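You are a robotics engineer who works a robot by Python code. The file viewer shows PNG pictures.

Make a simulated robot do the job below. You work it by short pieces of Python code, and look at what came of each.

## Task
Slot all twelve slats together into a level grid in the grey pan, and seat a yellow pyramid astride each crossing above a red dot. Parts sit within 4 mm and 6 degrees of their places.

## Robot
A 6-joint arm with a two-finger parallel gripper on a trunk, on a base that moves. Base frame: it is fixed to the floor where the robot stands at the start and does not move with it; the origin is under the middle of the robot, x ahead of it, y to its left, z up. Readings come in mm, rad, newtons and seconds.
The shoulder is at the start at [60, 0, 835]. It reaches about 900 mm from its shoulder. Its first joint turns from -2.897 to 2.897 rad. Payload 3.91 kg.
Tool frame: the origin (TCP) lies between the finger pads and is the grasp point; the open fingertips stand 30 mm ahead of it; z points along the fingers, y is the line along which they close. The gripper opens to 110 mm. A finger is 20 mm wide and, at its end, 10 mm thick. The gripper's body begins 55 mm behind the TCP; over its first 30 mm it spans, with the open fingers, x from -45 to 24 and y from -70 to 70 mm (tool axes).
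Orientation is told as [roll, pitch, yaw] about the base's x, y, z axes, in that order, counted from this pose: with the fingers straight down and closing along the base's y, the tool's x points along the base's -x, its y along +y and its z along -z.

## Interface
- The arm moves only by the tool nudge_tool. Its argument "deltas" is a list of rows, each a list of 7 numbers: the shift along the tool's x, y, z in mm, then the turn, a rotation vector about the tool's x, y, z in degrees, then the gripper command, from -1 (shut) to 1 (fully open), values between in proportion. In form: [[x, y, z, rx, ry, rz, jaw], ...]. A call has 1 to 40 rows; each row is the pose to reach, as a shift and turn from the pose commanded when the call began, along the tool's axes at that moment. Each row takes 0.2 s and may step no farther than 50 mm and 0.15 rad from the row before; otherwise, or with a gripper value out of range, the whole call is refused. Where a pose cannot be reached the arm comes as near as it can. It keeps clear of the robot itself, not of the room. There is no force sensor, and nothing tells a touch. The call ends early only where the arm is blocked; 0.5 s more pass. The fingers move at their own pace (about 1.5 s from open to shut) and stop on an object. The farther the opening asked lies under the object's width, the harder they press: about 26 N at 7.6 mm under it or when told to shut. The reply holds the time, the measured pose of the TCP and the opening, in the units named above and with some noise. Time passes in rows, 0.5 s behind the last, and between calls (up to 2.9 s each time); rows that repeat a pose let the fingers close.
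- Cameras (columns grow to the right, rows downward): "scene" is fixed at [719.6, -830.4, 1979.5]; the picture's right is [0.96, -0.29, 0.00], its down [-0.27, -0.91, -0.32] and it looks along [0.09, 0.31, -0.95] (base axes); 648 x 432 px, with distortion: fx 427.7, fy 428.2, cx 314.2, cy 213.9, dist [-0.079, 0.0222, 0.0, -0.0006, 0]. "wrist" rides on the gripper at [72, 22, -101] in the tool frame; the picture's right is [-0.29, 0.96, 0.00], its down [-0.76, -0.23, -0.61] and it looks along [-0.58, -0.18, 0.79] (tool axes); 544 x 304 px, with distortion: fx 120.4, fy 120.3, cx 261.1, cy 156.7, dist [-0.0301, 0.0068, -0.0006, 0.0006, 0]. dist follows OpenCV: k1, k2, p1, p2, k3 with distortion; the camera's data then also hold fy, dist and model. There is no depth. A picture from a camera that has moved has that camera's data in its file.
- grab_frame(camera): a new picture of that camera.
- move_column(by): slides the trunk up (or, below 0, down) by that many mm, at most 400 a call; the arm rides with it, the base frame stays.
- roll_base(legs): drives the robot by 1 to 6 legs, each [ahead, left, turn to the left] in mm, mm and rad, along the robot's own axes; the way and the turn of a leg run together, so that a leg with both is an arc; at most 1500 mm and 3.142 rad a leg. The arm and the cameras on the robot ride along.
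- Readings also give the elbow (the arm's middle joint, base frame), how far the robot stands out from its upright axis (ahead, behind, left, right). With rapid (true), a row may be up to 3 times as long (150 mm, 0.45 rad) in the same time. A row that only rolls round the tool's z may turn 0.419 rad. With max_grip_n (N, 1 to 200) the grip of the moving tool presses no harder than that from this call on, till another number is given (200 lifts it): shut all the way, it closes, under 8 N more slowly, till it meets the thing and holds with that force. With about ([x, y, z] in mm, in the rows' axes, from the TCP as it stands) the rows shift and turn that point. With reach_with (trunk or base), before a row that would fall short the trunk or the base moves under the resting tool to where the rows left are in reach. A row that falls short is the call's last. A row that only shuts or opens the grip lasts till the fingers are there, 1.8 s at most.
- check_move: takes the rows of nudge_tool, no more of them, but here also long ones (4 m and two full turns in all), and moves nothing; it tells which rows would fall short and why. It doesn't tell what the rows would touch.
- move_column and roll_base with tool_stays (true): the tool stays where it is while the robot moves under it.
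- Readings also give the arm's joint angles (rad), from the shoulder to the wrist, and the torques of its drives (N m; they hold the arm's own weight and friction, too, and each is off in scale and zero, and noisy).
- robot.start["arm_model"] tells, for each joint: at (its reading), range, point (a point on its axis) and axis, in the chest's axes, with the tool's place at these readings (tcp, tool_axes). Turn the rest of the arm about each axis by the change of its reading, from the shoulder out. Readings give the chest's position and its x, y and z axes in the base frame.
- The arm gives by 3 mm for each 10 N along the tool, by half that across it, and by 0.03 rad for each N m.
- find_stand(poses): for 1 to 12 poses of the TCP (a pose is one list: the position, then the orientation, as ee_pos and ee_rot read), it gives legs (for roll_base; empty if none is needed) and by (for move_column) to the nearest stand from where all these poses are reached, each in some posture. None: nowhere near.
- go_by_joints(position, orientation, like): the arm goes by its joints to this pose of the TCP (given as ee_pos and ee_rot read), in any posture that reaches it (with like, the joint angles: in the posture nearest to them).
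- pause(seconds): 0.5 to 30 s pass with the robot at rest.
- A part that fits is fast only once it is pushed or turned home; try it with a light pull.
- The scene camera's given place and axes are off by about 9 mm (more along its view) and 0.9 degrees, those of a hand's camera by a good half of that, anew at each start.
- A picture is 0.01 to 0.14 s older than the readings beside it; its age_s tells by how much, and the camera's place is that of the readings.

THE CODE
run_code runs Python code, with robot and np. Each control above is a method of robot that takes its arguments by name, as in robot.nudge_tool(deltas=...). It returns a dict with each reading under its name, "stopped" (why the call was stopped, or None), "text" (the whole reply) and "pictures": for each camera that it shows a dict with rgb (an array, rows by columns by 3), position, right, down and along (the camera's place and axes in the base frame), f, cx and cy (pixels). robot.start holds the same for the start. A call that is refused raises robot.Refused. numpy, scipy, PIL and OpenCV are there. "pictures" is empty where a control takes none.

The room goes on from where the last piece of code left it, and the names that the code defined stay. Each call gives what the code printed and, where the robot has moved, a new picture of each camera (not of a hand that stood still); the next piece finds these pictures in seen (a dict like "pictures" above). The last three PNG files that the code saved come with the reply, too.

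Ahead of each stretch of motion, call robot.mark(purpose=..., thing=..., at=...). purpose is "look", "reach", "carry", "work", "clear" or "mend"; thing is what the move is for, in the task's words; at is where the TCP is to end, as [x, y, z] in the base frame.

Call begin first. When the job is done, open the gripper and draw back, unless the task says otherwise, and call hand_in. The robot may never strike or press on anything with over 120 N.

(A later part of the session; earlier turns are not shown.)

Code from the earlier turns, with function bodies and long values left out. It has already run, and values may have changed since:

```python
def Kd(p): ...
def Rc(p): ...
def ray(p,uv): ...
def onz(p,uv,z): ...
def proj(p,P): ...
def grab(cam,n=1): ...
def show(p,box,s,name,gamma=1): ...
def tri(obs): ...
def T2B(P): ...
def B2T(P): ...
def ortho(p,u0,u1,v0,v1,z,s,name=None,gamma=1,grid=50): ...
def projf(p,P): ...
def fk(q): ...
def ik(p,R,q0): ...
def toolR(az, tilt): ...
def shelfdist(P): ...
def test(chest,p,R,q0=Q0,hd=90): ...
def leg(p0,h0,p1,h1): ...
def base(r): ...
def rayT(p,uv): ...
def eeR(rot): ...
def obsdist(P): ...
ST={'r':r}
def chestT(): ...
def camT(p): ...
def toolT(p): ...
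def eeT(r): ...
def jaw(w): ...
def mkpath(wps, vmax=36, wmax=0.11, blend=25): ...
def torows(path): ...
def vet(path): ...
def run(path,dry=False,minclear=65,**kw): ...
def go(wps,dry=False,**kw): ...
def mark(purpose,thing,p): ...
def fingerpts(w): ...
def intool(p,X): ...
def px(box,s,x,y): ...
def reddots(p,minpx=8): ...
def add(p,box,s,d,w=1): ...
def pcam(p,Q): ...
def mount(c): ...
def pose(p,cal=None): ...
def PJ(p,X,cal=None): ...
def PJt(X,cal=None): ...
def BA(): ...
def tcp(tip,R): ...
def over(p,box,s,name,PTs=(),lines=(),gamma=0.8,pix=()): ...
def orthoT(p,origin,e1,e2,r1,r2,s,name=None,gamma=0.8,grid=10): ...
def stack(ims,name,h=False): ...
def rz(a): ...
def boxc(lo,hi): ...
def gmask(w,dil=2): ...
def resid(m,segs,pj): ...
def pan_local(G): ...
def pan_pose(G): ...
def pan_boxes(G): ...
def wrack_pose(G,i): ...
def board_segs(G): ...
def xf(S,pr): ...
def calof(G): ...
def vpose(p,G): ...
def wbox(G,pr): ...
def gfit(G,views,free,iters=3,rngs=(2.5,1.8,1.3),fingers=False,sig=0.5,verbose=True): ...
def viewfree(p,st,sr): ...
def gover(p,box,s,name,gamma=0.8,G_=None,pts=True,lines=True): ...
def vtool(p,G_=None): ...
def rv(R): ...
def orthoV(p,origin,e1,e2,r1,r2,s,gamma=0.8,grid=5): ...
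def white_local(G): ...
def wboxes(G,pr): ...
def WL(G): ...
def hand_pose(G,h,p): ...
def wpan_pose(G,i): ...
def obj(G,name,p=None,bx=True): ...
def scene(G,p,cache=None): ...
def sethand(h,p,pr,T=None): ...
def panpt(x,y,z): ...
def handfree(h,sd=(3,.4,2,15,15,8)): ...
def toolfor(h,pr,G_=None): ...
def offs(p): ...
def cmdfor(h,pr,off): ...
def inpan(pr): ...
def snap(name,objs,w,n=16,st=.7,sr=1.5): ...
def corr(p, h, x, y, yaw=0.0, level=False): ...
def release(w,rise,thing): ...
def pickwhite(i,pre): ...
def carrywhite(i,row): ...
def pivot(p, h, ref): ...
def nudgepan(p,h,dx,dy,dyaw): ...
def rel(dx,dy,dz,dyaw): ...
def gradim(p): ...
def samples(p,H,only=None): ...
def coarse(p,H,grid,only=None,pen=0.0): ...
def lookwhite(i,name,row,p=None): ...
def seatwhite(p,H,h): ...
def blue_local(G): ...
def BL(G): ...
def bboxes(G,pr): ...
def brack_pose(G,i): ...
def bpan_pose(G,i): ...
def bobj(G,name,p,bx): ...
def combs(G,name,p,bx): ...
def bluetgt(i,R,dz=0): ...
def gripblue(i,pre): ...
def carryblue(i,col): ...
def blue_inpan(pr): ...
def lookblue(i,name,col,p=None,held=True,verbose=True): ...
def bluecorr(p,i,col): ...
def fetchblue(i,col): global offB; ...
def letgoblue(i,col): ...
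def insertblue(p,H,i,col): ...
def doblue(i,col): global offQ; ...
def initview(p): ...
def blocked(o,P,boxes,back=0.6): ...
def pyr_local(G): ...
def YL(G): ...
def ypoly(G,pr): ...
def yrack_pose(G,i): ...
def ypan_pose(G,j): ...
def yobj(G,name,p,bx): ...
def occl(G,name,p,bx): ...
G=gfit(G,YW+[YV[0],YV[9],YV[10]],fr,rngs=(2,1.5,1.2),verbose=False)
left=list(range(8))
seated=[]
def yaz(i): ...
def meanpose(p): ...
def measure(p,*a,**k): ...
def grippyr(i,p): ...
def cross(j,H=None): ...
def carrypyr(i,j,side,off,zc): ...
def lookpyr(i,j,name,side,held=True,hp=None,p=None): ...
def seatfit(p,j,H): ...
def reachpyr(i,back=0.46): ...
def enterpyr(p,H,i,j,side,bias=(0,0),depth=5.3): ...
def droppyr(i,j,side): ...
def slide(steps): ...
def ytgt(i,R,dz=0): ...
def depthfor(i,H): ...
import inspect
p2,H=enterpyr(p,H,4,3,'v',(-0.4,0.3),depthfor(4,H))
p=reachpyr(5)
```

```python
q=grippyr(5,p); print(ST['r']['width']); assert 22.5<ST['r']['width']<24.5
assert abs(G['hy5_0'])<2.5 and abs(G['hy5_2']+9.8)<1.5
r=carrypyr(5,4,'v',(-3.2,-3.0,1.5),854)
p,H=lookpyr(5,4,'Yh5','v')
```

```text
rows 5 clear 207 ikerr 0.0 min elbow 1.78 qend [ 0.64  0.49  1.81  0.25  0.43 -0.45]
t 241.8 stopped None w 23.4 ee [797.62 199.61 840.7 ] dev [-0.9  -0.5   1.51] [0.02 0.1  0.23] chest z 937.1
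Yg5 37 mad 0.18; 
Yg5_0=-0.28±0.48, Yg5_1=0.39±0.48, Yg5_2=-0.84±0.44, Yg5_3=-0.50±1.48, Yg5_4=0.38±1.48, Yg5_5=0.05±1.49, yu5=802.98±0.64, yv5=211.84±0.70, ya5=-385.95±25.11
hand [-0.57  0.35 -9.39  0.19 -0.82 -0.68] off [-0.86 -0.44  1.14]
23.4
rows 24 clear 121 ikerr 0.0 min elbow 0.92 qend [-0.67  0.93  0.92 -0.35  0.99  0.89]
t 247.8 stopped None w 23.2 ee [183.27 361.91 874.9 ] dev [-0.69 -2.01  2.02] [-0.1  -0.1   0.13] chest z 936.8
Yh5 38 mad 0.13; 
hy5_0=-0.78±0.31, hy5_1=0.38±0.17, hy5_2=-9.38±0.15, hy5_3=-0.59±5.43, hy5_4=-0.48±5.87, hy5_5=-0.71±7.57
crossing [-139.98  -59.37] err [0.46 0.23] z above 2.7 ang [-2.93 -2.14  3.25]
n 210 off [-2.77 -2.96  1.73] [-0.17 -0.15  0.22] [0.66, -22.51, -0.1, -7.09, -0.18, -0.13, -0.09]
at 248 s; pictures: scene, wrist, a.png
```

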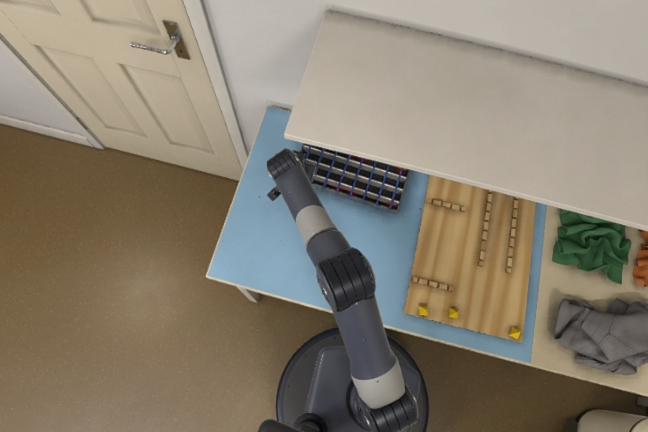

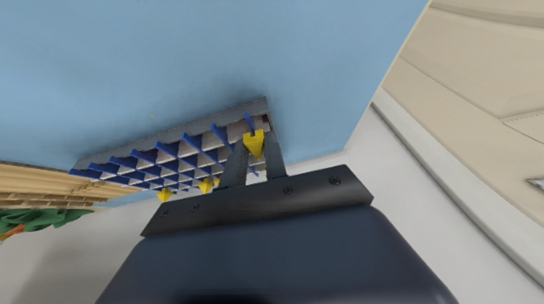

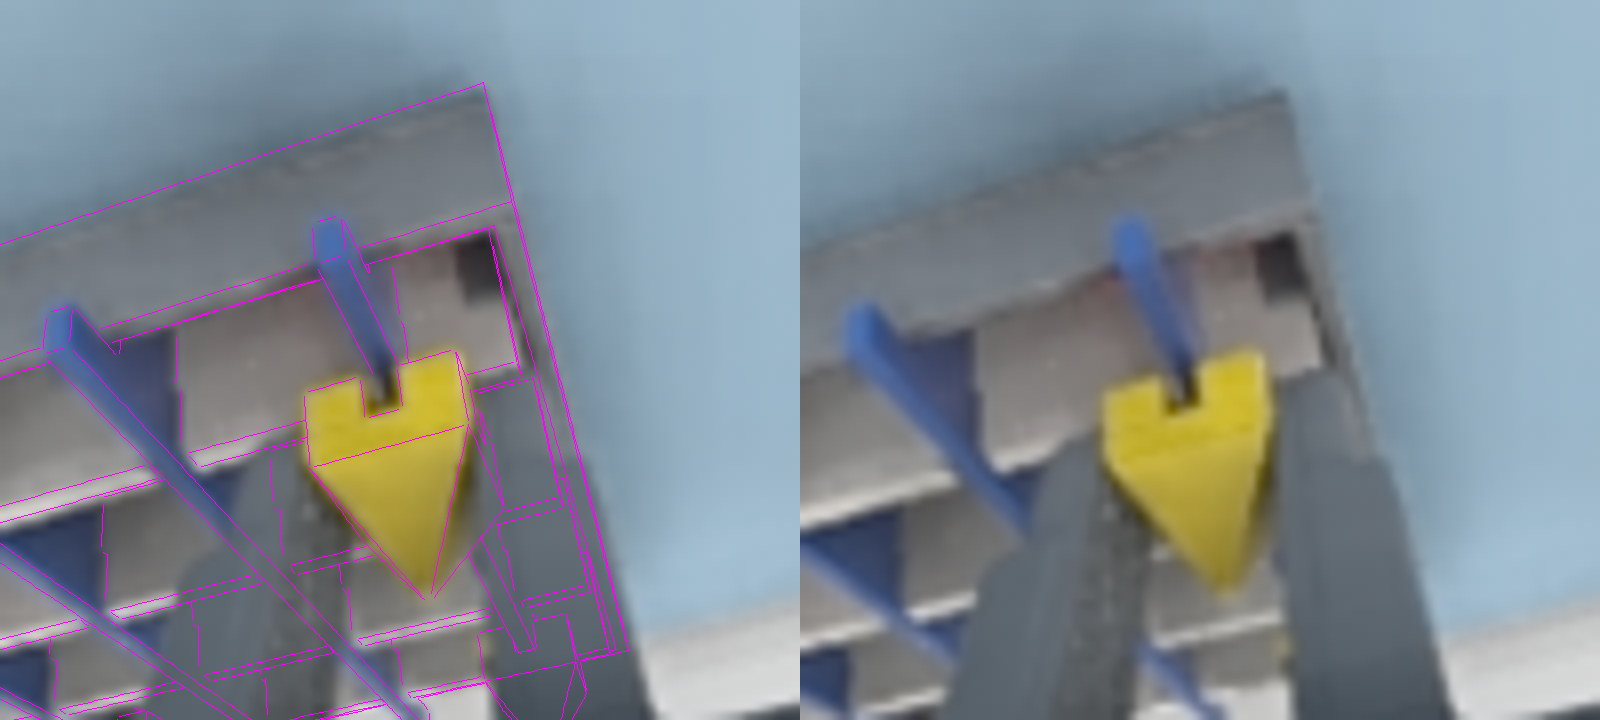

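```python
print(depthfor(5,H))
p2,H=enterpyr(p,H,5,4,'v',(-0.45,0.3),depthfor(5,H))
if p2['dtq']<1.8 and p2['err'][2]<-2.8:
    G.update(H); droppyr(5,4,'v')
print(seated,left)
```

```text
5.334714990765525
rows 5 clear 134 ikerr 0.0 min elbow 0.94 qend [-0.67  0.93  0.94 -0.35  0.97  0.9 ]
t 249.3 stopped None w 23.2 ee [181.22 363.11 866.9 ] dev [-1.83 -0.95  2.05] [-0.1  -0.15 -0.18] chest z 936.9
Yi5 39 mad 0.17; 
hy5_0=-0.76±0.31, hy5_1=0.37±0.17, hy5_2=-9.39±0.15, hy5_3=-0.99±5.45, hy5_4=-0.57±5.86, hy5_5=-1.59±7.58
crossing [-140.06  -59.53] err [-0.27  0.01] z above -4.59 ang [-3.83 -1.13  1.56]
n 179 off [-2.69 -3.36  2.48] [-0.21 -0.11  0.17] [0.76, -22.11, -0.13, -6.78, -0.19, -0.32, -0.12]
torque change 0.4
rows 1 clear 140 ikerr 0.0 min elbow 0.94 qend [-0.67  0.93  0.94 -0.35  0.97  0.9 ]
t 249.8 stopped None w 31.4 ee [183.16 362.08 865.7 ] dev [ 0.11 -1.97  0.85] [-0.1  -0.1   0.13] chest z 936.9
n 177 off [-2.14 -3.35  1.88] [-0.16 -0.26  0.19] [0.4, -21.52, -0.05, -7.06, -0.24, -0.25, -0.05]
Yk5 49 mad 0.22; 
ypx4=0.39±0.31, ypy4=0.66±0.45, ypz4=-0.21±0.50, ypa4=-4.53±20.26, ypr4=3.11±16.99, ypp4=-2.76±12.26
[0, 1, 2, 3, 4] [0, 1, 2]
at 250 s; pictures: scene, wrist, a.png, c.png
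```

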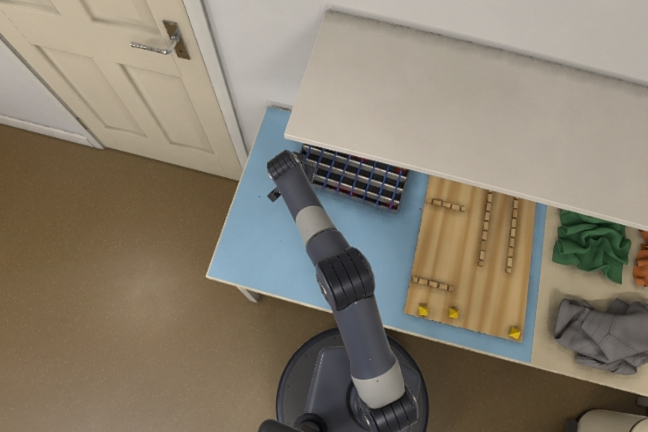

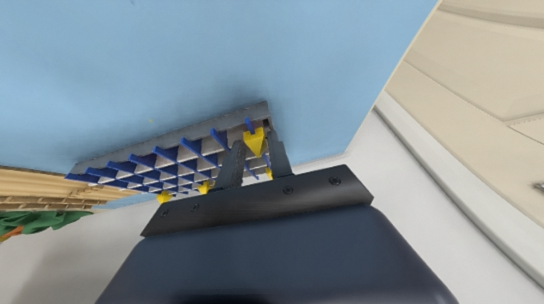

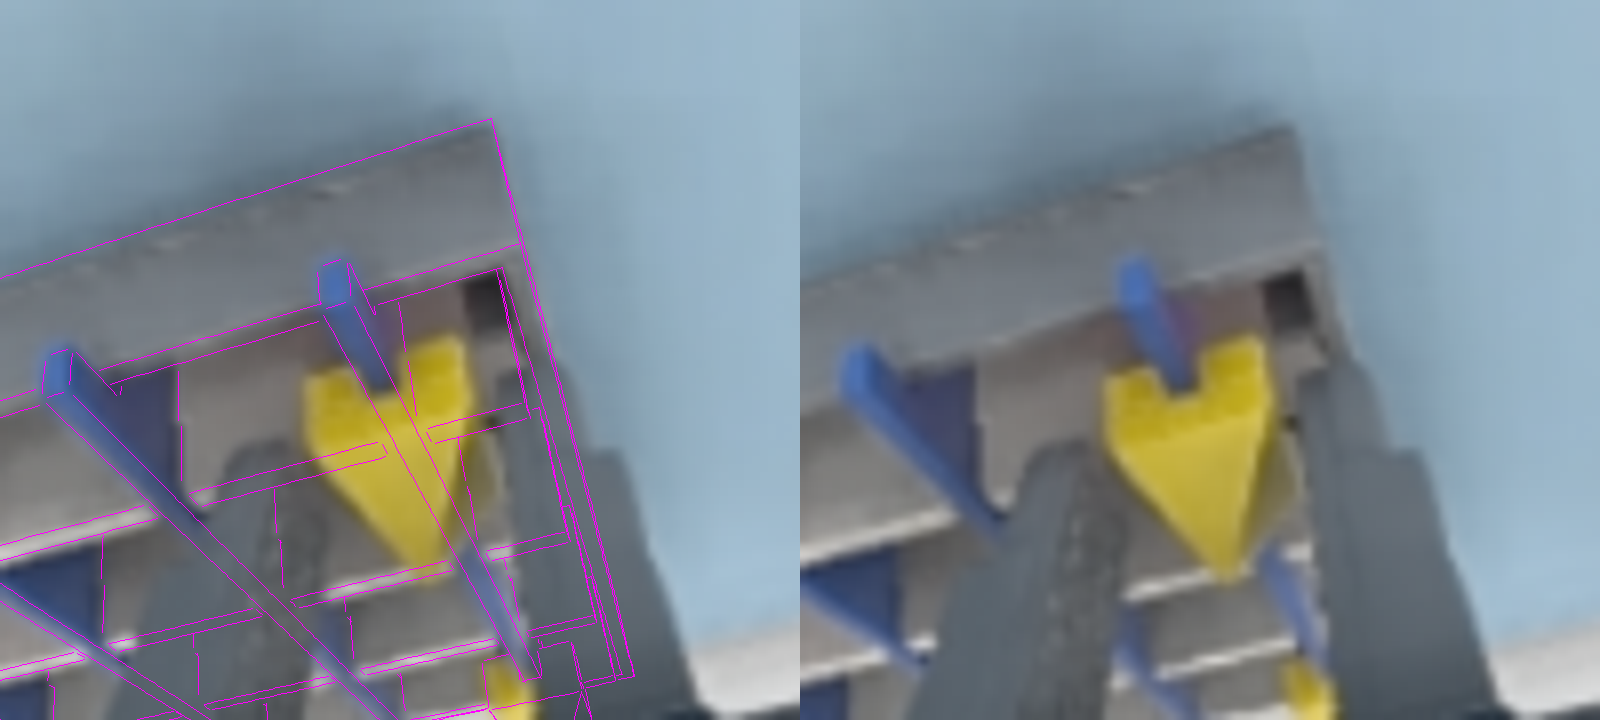

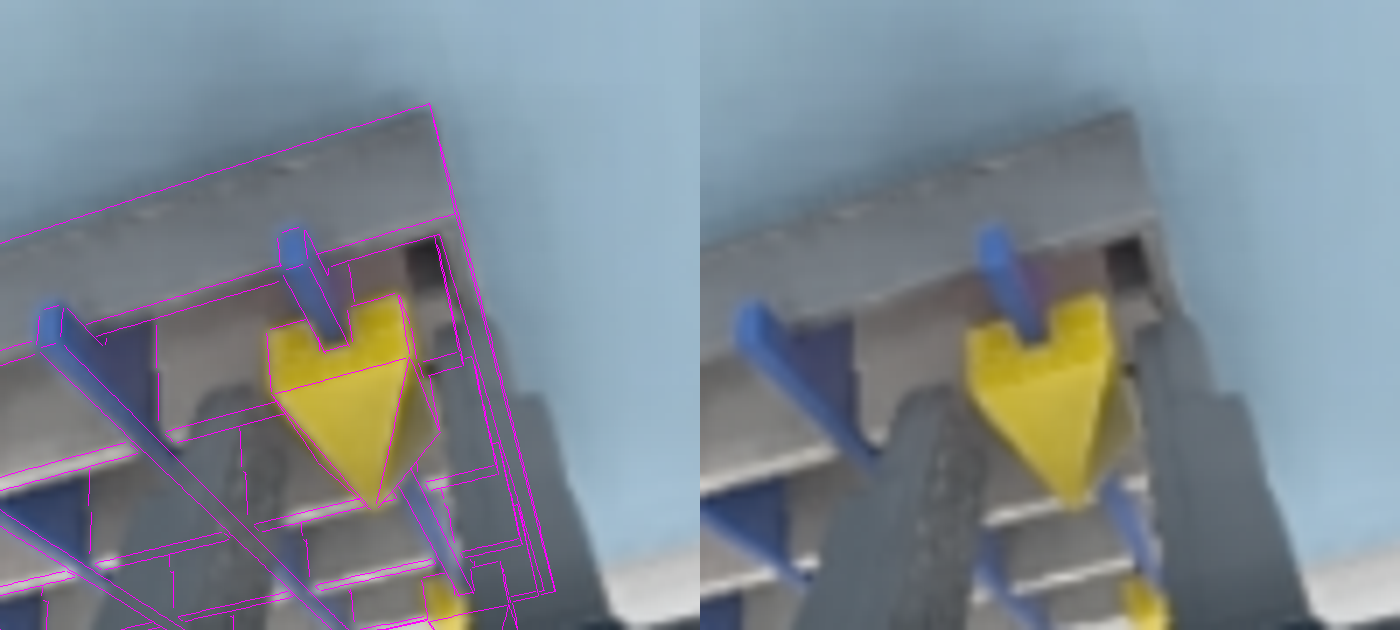

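```python
p=reachpyr(1)
```

```text
rows 22 clear 112 ikerr 0.0 min elbow 0.95 qend [ 0.74  0.07  2.22  0.55  0.59 -1.17]
t 255.2 stopped None w 36.3 ee [688.28  73.03 874.  ] dev [-2.17 -0.97  2.26] [ 0.1  -0.05 -0.09] chest z 935.9
Ya1 44 mad 0.20; 
Ya1_0=0.39±0.49, Ya1_1=0.45±0.49, Ya1_2=0.95±0.45, Ya1_3=0.06±1.47, Ya1_4=-0.00±1.49, Ya1_5=-0.03±1.49, yu1=689.22±0.58, yv1=86.09±0.72, ya1=33.70±19.90
az -88.06897259896904 off [-2.4  -0.66  1.28] [ 0.05  0.02 -0.  ]
at 255 s; pictures: scene, wrist, b.png
```

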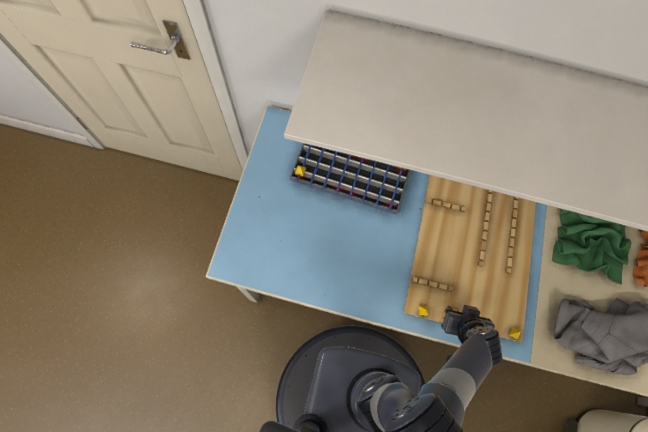

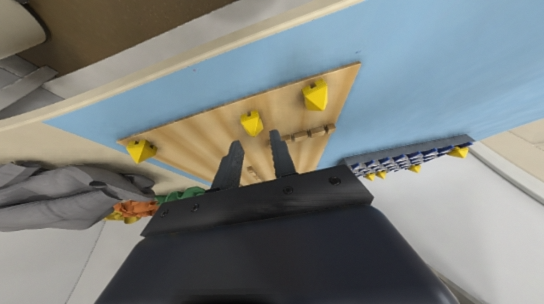

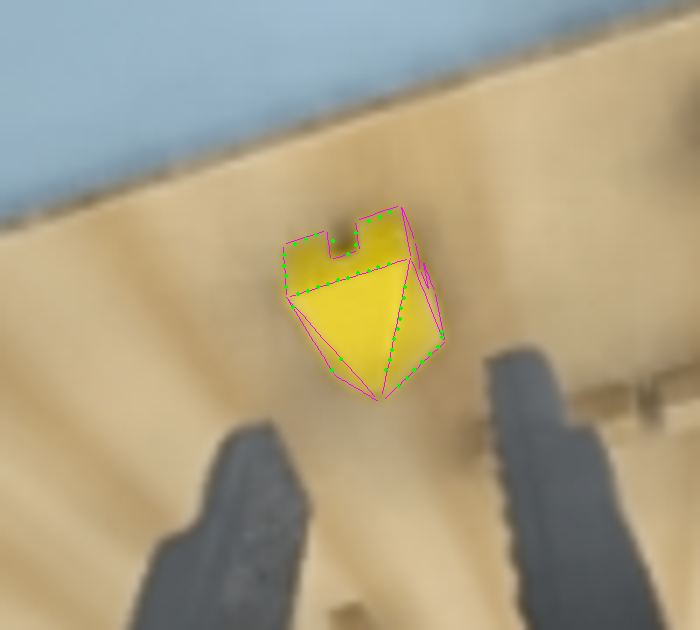

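```python
q=grippyr(1,p); print(ST['r']['width']); assert 22.5<ST['r']['width']<24.5
assert abs(G['hy1_0'])<2.5 and abs(G['hy1_2']+9.8)<1.5
r=carrypyr(1,5,'v',(-2.7,-2.2,1.7),854)
p,H=lookpyr(1,5,'Yh1','v')
```

```text
rows 5 clear 309 ikerr 0.0 min elbow 2.24 qend [ 0.73  0.17  2.26  0.68  0.48 -1.34]
t 256.9 stopped None w 23.5 ee [689.59  73.02 840.9 ] dev [-2.46 -1.05  1.54] [-0.02  0.1  -0.18] chest z 935.9
Yg1 31 mad 0.36; 
Yg1_0=-0.34±0.48, Yg1_1=0.50±0.48, Yg1_2=0.23±0.44, Yg1_3=0.05±1.47, Yg1_4=0.01±1.49, Yg1_5=0.09±1.49, yu1=689.86±0.58, yv1=86.36±0.77, ya1=17.72±25.72
hand [ -0.46   0.43  -9.66   1.45  -0.16 -12.23] off [-2.18 -0.86  1.24]
23.5
rows 19 clear 118 ikerr 0.0 min elbow 1.27 qend [-0.5   0.73  1.28 -0.33  0.79  0.76]
t 261.6 stopped None w 23.3 ee [301.39 353.65 874.1 ] dev [-2.05 -0.59  1.15] [ 0.08 -0.13  0.1 ] chest z 937.0
Yh1 36 mad 0.15; 
hy1_0=-0.51±0.32, hy1_1=0.45±0.18, hy1_2=-9.66±0.15, hy1_3=0.95±5.42, hy1_4=-0.78±5.88, hy1_5=-3.82±7.58
crossing [-19.79 -59.54] err [-1.48  0.25] z above 2.34 ang [-0.48 -3.31  2.62]
n 405 off [-4.36 -1.94  1.53] [ 0.   -0.16  0.16] [0.87, -19.16, -0.08, -6.47, -0.17, -0.37, -0.12]
at 262 s; pictures: scene, wrist, a.png
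```

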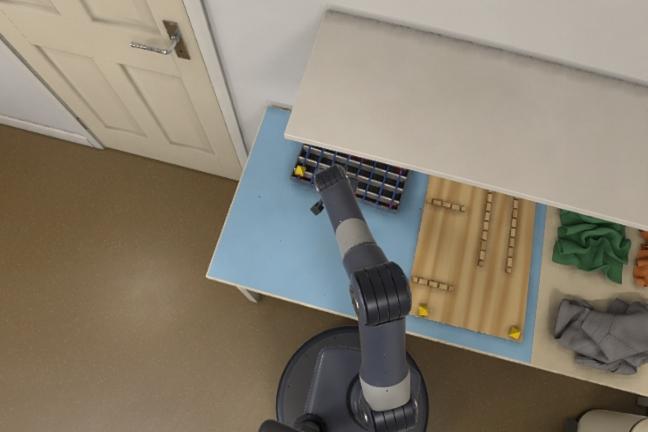

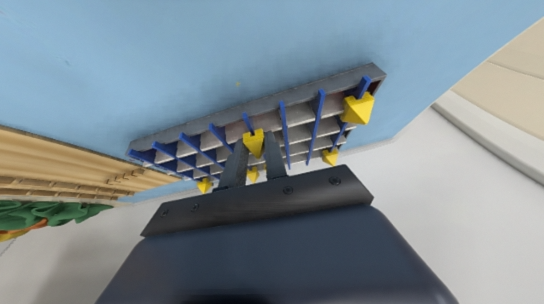

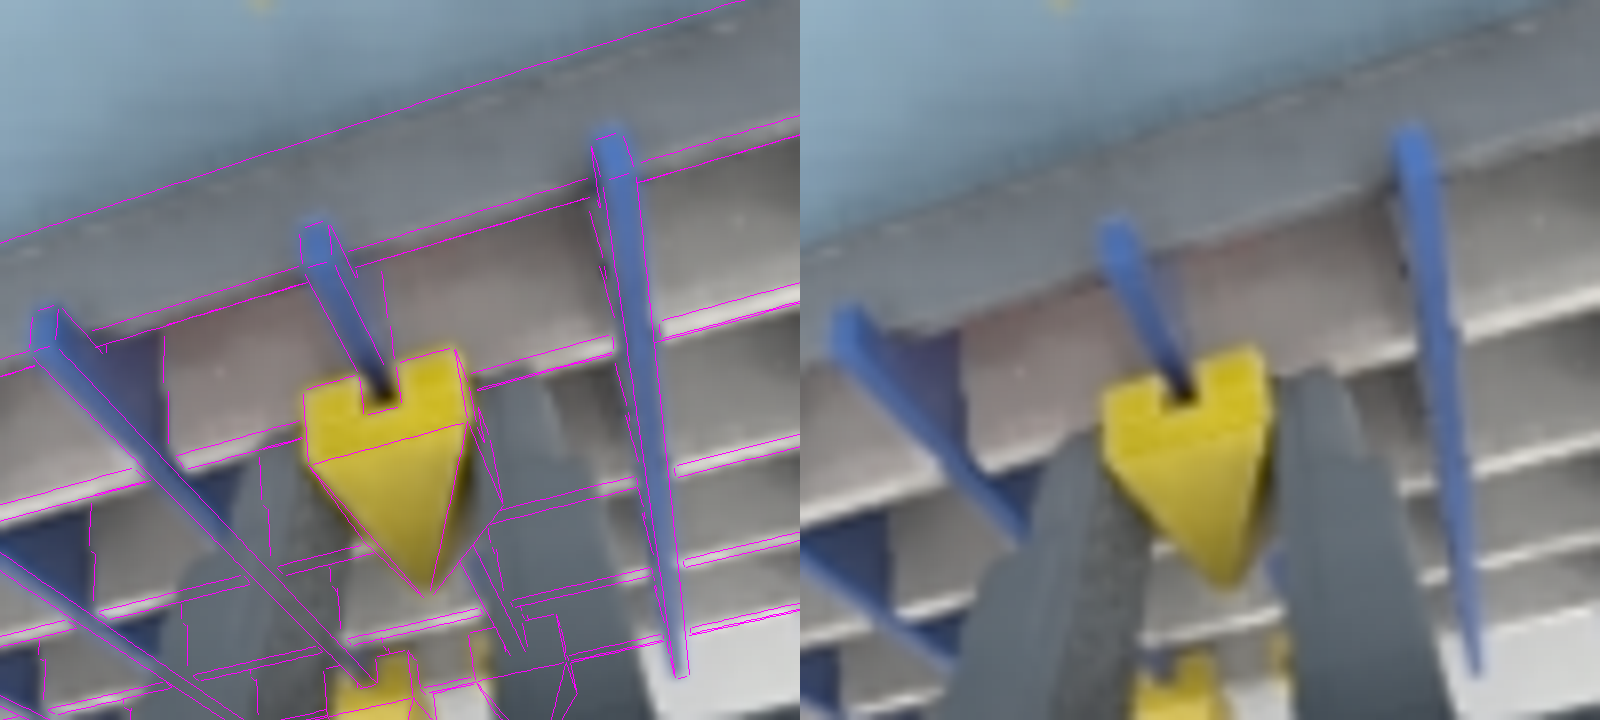

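```python
print(depthfor(1,H))
p2,H=enterpyr(p,H,1,5,'v',(-0.65,0.25),depthfor(1,H))
if p2['dtq']<1.8 and p2['err'][2]<-2.8:
    G.update(H); droppyr(1,5,'v')
print(seated,left)
```

```text
5.477907986967479
rows 5 clear 127 ikerr 0.0 min elbow 1.28 qend [-0.49  0.74  1.29 -0.33  0.77  0.77]
t 263.0 stopped None w 23.3 ee [303.51 353.09 867.3 ] dev [-0.76 -1.09  2.16] [ 0.08 -0.13  0.1 ] chest z 936.9
Yi1 38 mad 0.11; 
hy1_0=-0.47±0.31, hy1_1=0.43±0.17, hy1_2=-9.66±0.15, hy1_3=2.02±5.39, hy1_4=-1.09±5.85, hy1_5=-3.87±7.55
crossing [-19.41 -59.63] err [1.12 0.34] z above -4.05 ang [-0.06 -2.53  3.13]
n 359 off [-2.12 -2.11  2.95] [ 0.05 -0.06  0.19] [0.53, -18.64, -0.02, -6.5, -0.18, -0.34, -0.03]
torque change 0.52
rows 1 clear 132 ikerr 0.0 min elbow 1.29 qend [-0.49  0.74  1.29 -0.33  0.77  0.77]
t 263.6 stopped None w 31.3 ee [303.73 353.11 868.2 ] dev [-0.54 -1.07  3.06] [ 0.03 -0.13  0.16] chest z 937.0
n 335 off [-2.59 -2.46  2.25] [-0.01 -0.15  0.22] [0.35, -18.44, -0.04, -6.78, -0.13, -0.26, -0.08]
Yk1 48 mad 0.17; 
ypx5=1.51±0.30, ypy5=0.73±0.45, ypz5=-0.58±0.50, ypa5=3.35±19.74, ypr5=-3.48±16.78, ypp5=-2.32±12.38
[0, 1, 2, 3, 4, 5] [0, 2]
at 264 s; pictures: scene, wrist, a.png, c.png
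```

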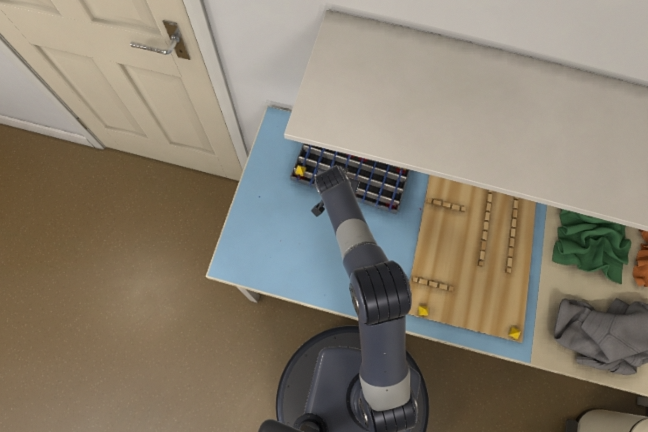

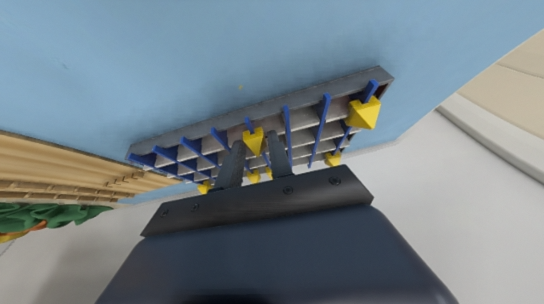

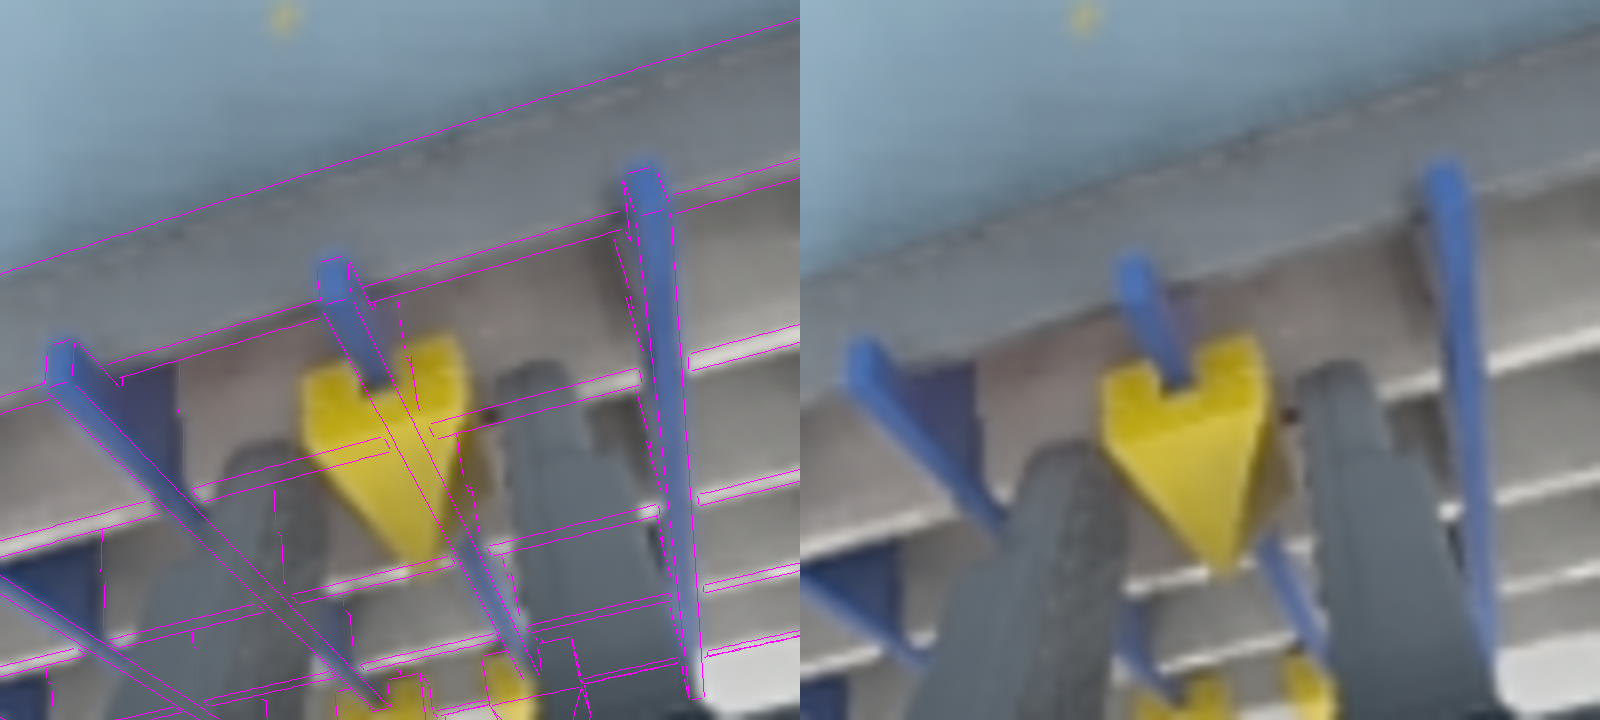

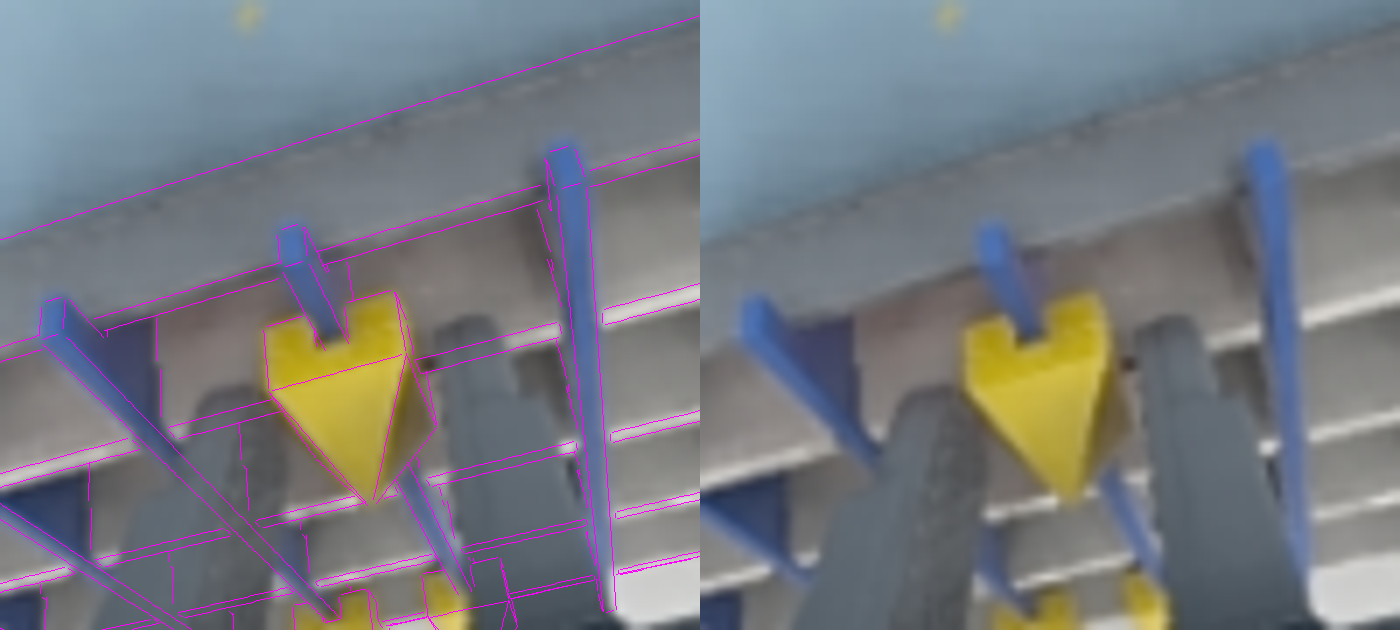

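```python
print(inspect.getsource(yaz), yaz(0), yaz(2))
p=reachpyr(0)
```

```text
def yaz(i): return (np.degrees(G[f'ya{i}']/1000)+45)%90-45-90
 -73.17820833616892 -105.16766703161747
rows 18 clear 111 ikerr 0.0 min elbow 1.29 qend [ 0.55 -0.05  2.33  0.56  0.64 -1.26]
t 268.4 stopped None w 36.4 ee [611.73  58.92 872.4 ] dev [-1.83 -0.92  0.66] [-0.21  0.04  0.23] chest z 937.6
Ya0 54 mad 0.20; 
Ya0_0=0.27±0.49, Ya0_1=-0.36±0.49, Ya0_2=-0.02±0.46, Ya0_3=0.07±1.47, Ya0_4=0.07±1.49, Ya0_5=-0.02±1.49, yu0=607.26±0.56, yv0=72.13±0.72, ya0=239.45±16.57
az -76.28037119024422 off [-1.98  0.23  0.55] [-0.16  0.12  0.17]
at 268 s; pictures: scene, wrist, b.png
```

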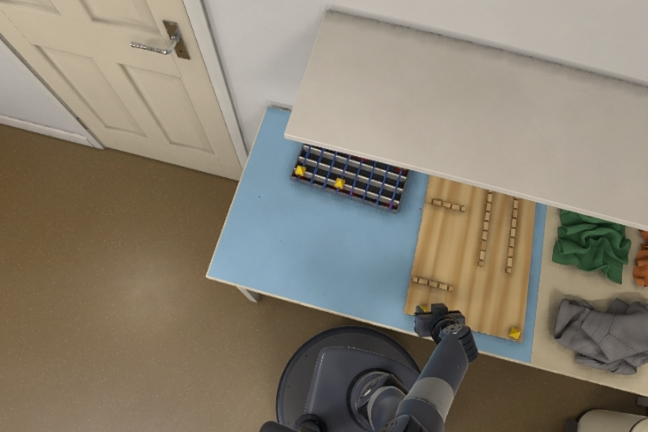

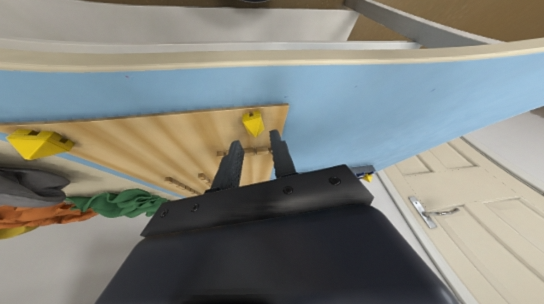

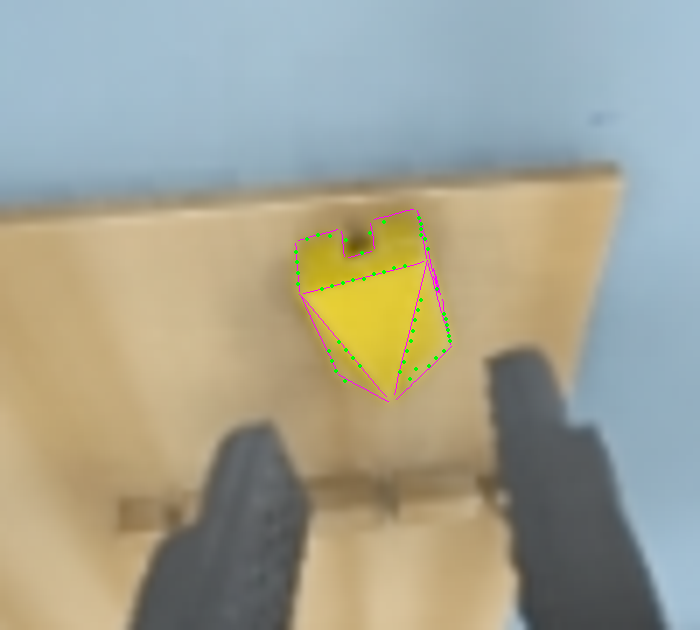

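```python
q=grippyr(0,p); print(ST['r']['width']); assert 22.5<ST['r']['width']<24.5
assert abs(G['hy0_0'])<2.5 and abs(G['hy0_2']+9.8)<1.5
r=carrypyr(0,6,'u',(-2.0,0,1.7),856)
p,H=lookpyr(0,6,'Yh0','u')
```

```text
rows 5 clear 318 ikerr 0.0 min elbow 2.35 qend [ 0.52  0.05  2.39  0.7   0.47 -1.35]
t 270.2 stopped None w 23.4 ee [610.87  58.03 841.7 ] dev [-1.37 -1.55  1.61] [-0.15  0.07 -0.28] chest z 937.6
Yg0 31 mad 0.58; 
Yg0_0=0.24±0.48, Yg0_1=-0.15±0.48, Yg0_2=-0.14±0.44, Yg0_3=-0.03±1.46, Yg0_4=-0.04±1.49, Yg0_5=0.04±1.49, yu0=607.54±0.56, yv0=72.96±0.84, ya0=235.65±26.44
hand [ -1.94   0.35 -10.77   1.53   1.7   -0.54] off [-1.58 -0.84  1.64]
23.4
rows 17 clear 94 ikerr 0.0 min elbow 1.12 qend [-0.18  0.81  1.13  0.47  1.13 -1.51]
t 274.6 stopped None w 23.6 ee [356.99 359.03 873.8 ] dev [-1.92 -1.64 -0.26] [ 0.07 -0.17  0.17] chest z 936.9
Yh0 36 mad 0.31; 
hy0_0=-1.68±0.32, hy0_1=0.44±0.20, hy0_2=-10.75±0.15, hy0_3=0.26±5.54, hy0_4=1.15±5.91, hy0_5=0.77±7.66
crossing [ 20.95 -59.45] err [ 0.67 -1.77] z above 1.33 ang [ 3.09 -0.83  6.95]
n 865 off [-1.56 -1.83  0.53] [ 0.18 -0.1   0.34] [0.6, -20.01, -0.02, -6.59, 0.59, 0.02, -0.08]
at 275 s; pictures: scene, wrist, a.png
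```

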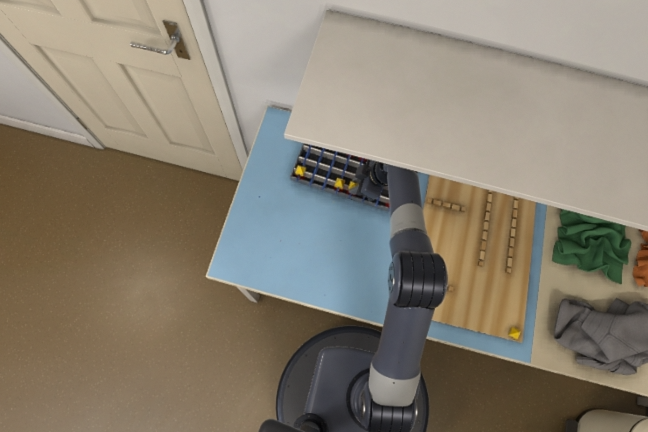

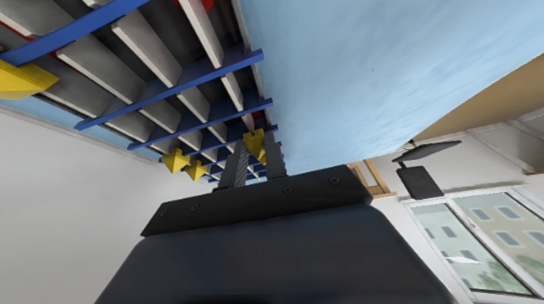

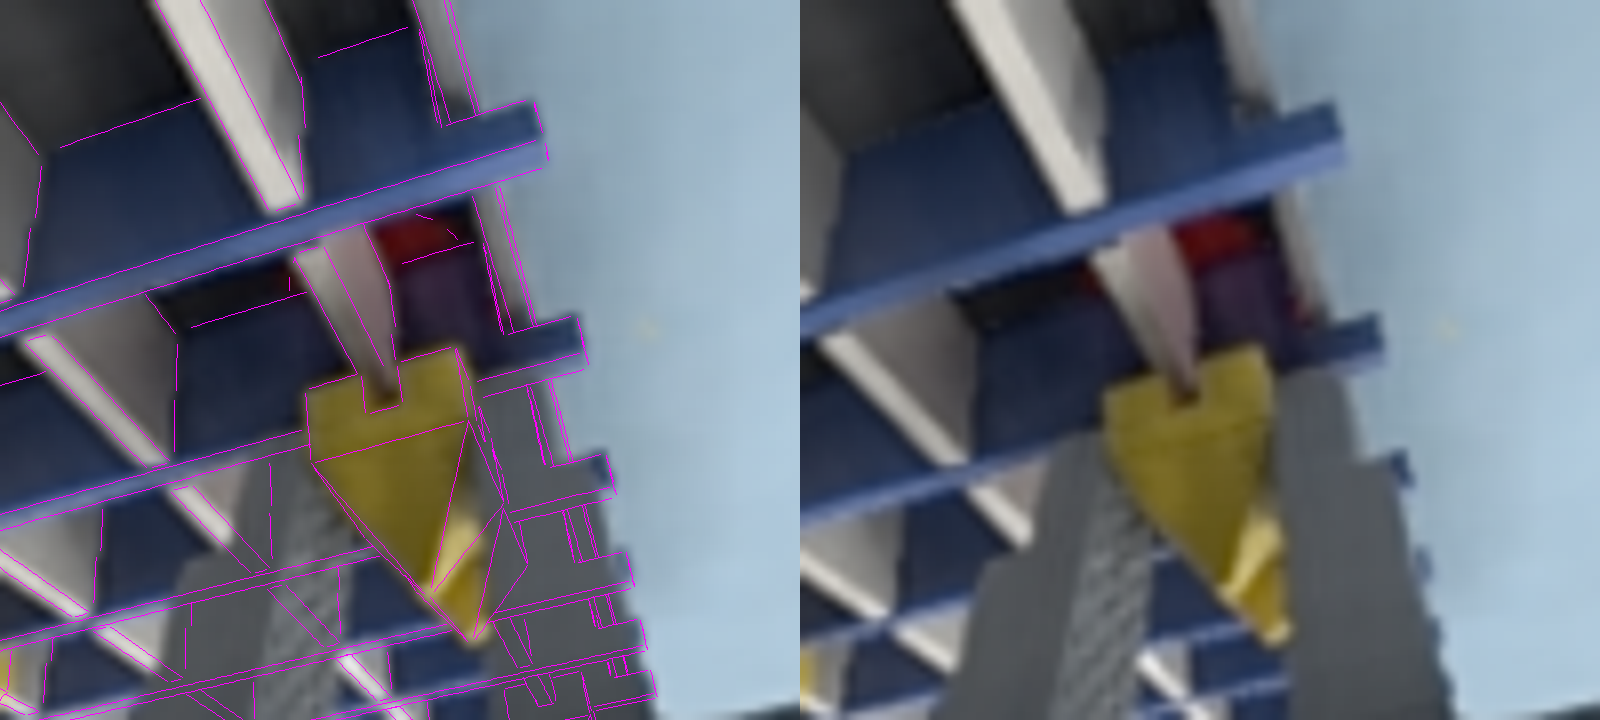

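```python
print(depthfor(0,H))
p2,H=enterpyr(p,H,0,6,'u',(-0.3,0.35),min(depthfor(0,H),5.8))
if p2['dtq']<1.8 and p2['err'][2]<-2.8:
    G.update(H); droppyr(0,6,'u')
print(seated,left)
```

```text
6.5
rows 5 clear 103 ikerr 0.0 min elbow 1.12 qend [-0.18  0.83  1.13  0.47  1.12 -1.51]
t 275.9 stopped None w 23.6 ee [356.36 359.46 869.  ] dev [-1.73 -3.39  2.07] [ 0.01 -0.16  0.19] chest z 936.9
Yi0 34 mad 0.41; 
hy0_0=-1.74±0.34, hy0_1=0.45±0.20, hy0_2=-10.73±0.15, hy0_3=1.29±5.55, hy0_4=1.54±5.92, hy0_5=2.09±7.69
crossing [ 20.99 -59.5 ] err [-0.45 -0.11] z above -4.86 ang [ 3.5  -1.81  8.75]
n 912 off [-1.68 -2.3   1.47] [ 0.14 -0.17  0.37] [0.33, -19.97, -0.11, -6.42, 0.57, -0.01, -0.07]
torque change 0.04
rows 1 clear 108 ikerr 0.0 min elbow 1.13 qend [-0.18  0.83  1.13  0.47  1.12 -1.51]
t 276.6 stopped None w 31.5 ee [356.59 359.49 869.1 ] dev [-1.51 -3.36  2.17] [ 0.01 -0.16  0.08] chest z 936.9
n 911 off [-1.83 -2.4   1.34] [ 0.09 -0.22  0.38] [0.63, -19.74, -0.06, -6.84, 0.56, 0.13, -0.09]
Yk0 34 mad 0.26; 
ypx6=1.12±0.53, ypy6=0.33±0.28, ypz6=0.06±0.53, ypa6=-6.38±22.07, ypr6=-0.21±13.63, ypp6=2.99±18.13
[0, 1, 2, 3, 4, 5, 6] [2]
at 277 s; pictures: scene, wrist, a.png, c.png
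```

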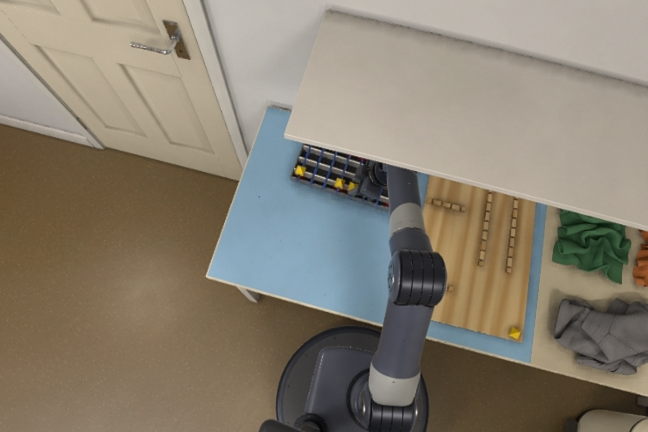

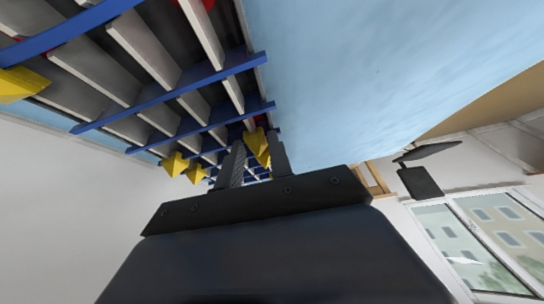

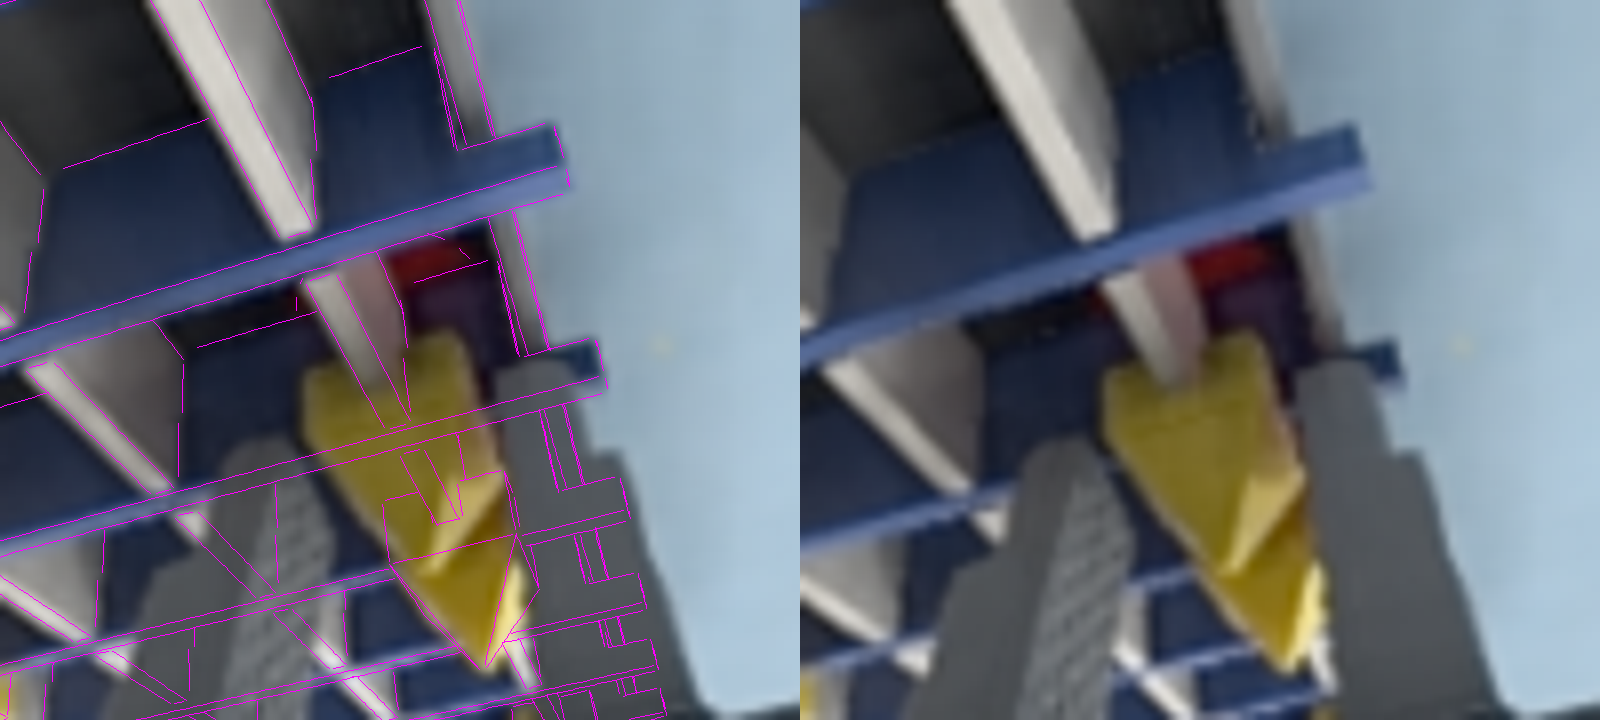

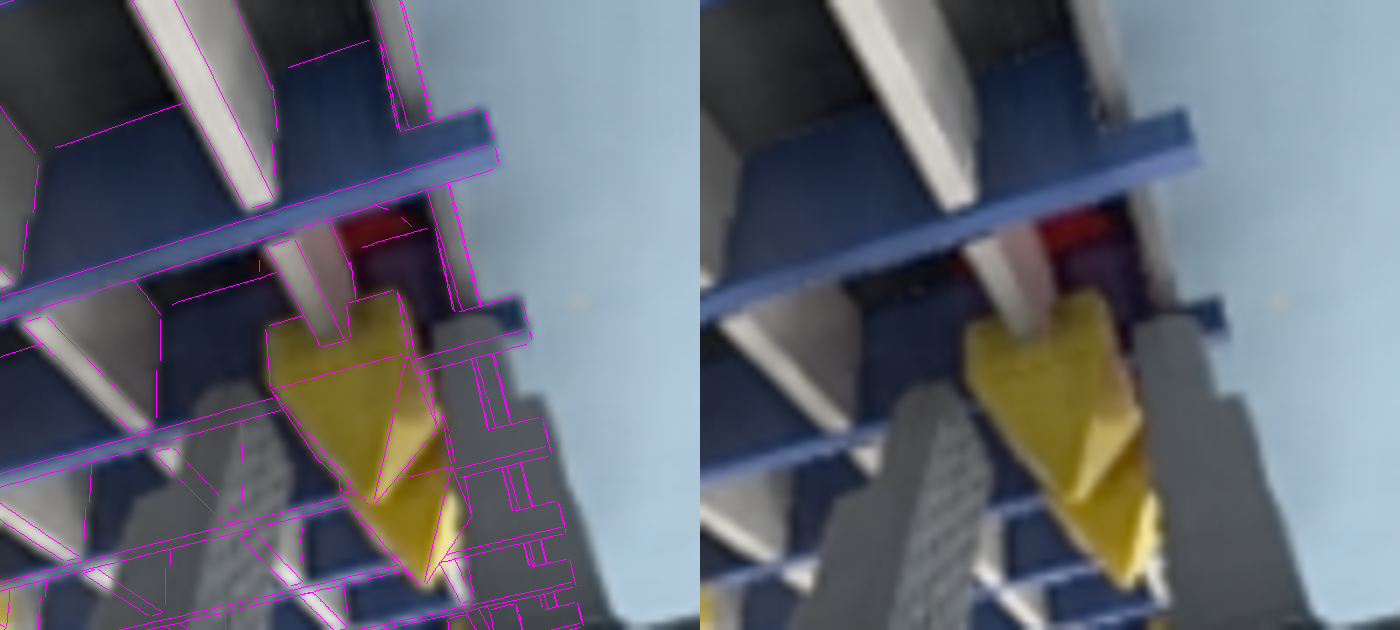

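```python
p=reachpyr(2)
```

```text
rows 22 clear 82 ikerr 0.0 min elbow 1.10 qend [ 1.07  0.34  1.9   0.52  0.66 -1.19]
t 282.0 stopped None w 36.2 ee [859.62  60.76 874.6 ] dev [-1.15 -1.55  2.86] [-0.   -0.16  0.24] chest z 936.9
Ya2 49 mad 0.19; 
Ya2_0=-0.56±0.49, Ya2_1=0.04±0.49, Ya2_2=0.16±0.46, Ya2_3=-0.04±1.48, Ya2_4=0.05±1.48, Ya2_5=-0.05±1.49, yu2=862.08±0.60, yv2=74.45±0.69, ya2=-276.26±19.48
az -105.82851986548619 off [-0.42 -0.9   2.34] [-0.07 -0.3   0.09]
at 282 s; pictures: scene, wrist, b.png
```

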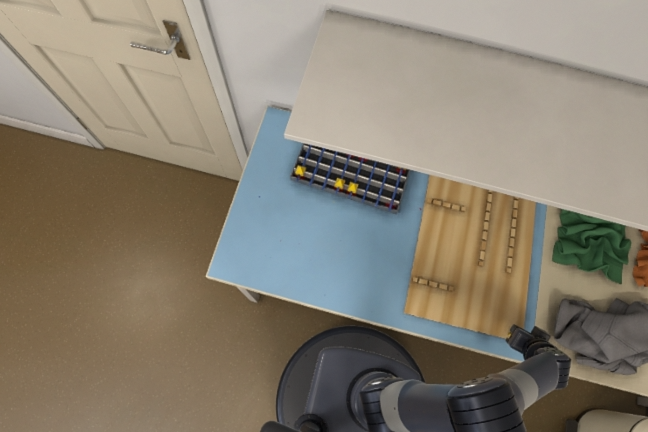

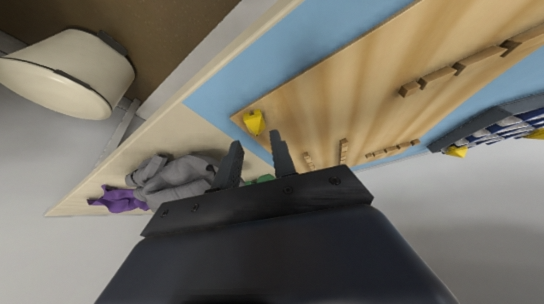

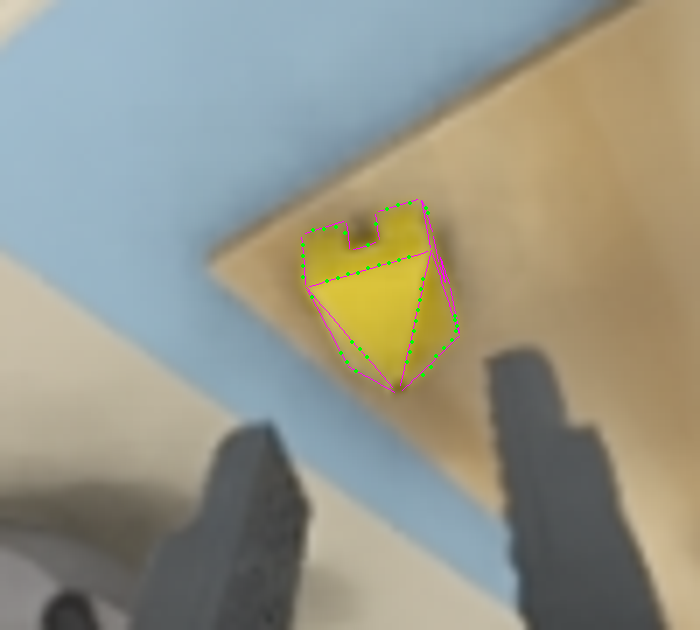

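```python
G['Ya2_2']-=0.6
q=grippyr(2,p); print(ST['r']['width']); assert 22.5<ST['r']['width']<24.5
assert abs(G['hy2_0'])<2.5 and abs(G['hy2_2']+9.8)<1.5
r=carrypyr(2,7,'v',(-2.9,-0.6,1.3),854)
p,H=lookpyr(2,7,'Yh2','v')
```

```text
rows 5 clear 316 ikerr 0.0 min elbow 1.91 qend [ 1.06  0.41  1.94  0.6   0.55 -1.27]
t 283.6 stopped None w 23.9 ee [857.58  61.96 839.5 ] dev [-1.46 -1.19  0.6 ] [-0.09 -0.24 -0.01] chest z 936.9
Yg2 31 mad 0.35; 
Yg2_0=-0.06±0.48, Yg2_1=0.41±0.48, Yg2_2=0.24±0.43, Yg2_3=0.29±1.47, Yg2_4=-0.16±1.49, Yg2_5=-0.03±1.49, yu2=861.69±0.62, yv2=74.08±0.73, ya2=-266.56±24.83
hand [ 0.4   0.42 -8.69 -3.37 -0.24  8.03] off [-1.2  -0.76  0.73]
23.9
rows 20 clear 120 ikerr 0.0 min elbow 1.53 qend [-0.19  0.58  1.53 -0.2   0.61  0.41]
t 288.5 stopped None w 23.8 ee [462.03 340.   874.3 ] dev [-1.52 -1.45  1.92] [ 0.03  0.   -0.04] chest z 936.4
Yh2 40 mad 0.16; 
hy2_0=0.06±0.30, hy2_1=0.31±0.17, hy2_2=-8.71±0.15, hy2_3=0.64±5.41, hy2_4=-0.25±5.83, hy2_5=2.11±7.52
crossing [141.06 -59.63] err [ 0.01 -0.42] z above 3.18 ang [-0.84 -0.59  3.14]
n 631 off [-2.41 -1.26  2.  ] [-0.03  0.06  0.2 ] [0.55, -16.14, -0.13, -6.14, 0.04, -0.4, -0.09]
at 289 s; pictures: scene, wrist, a.png
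```

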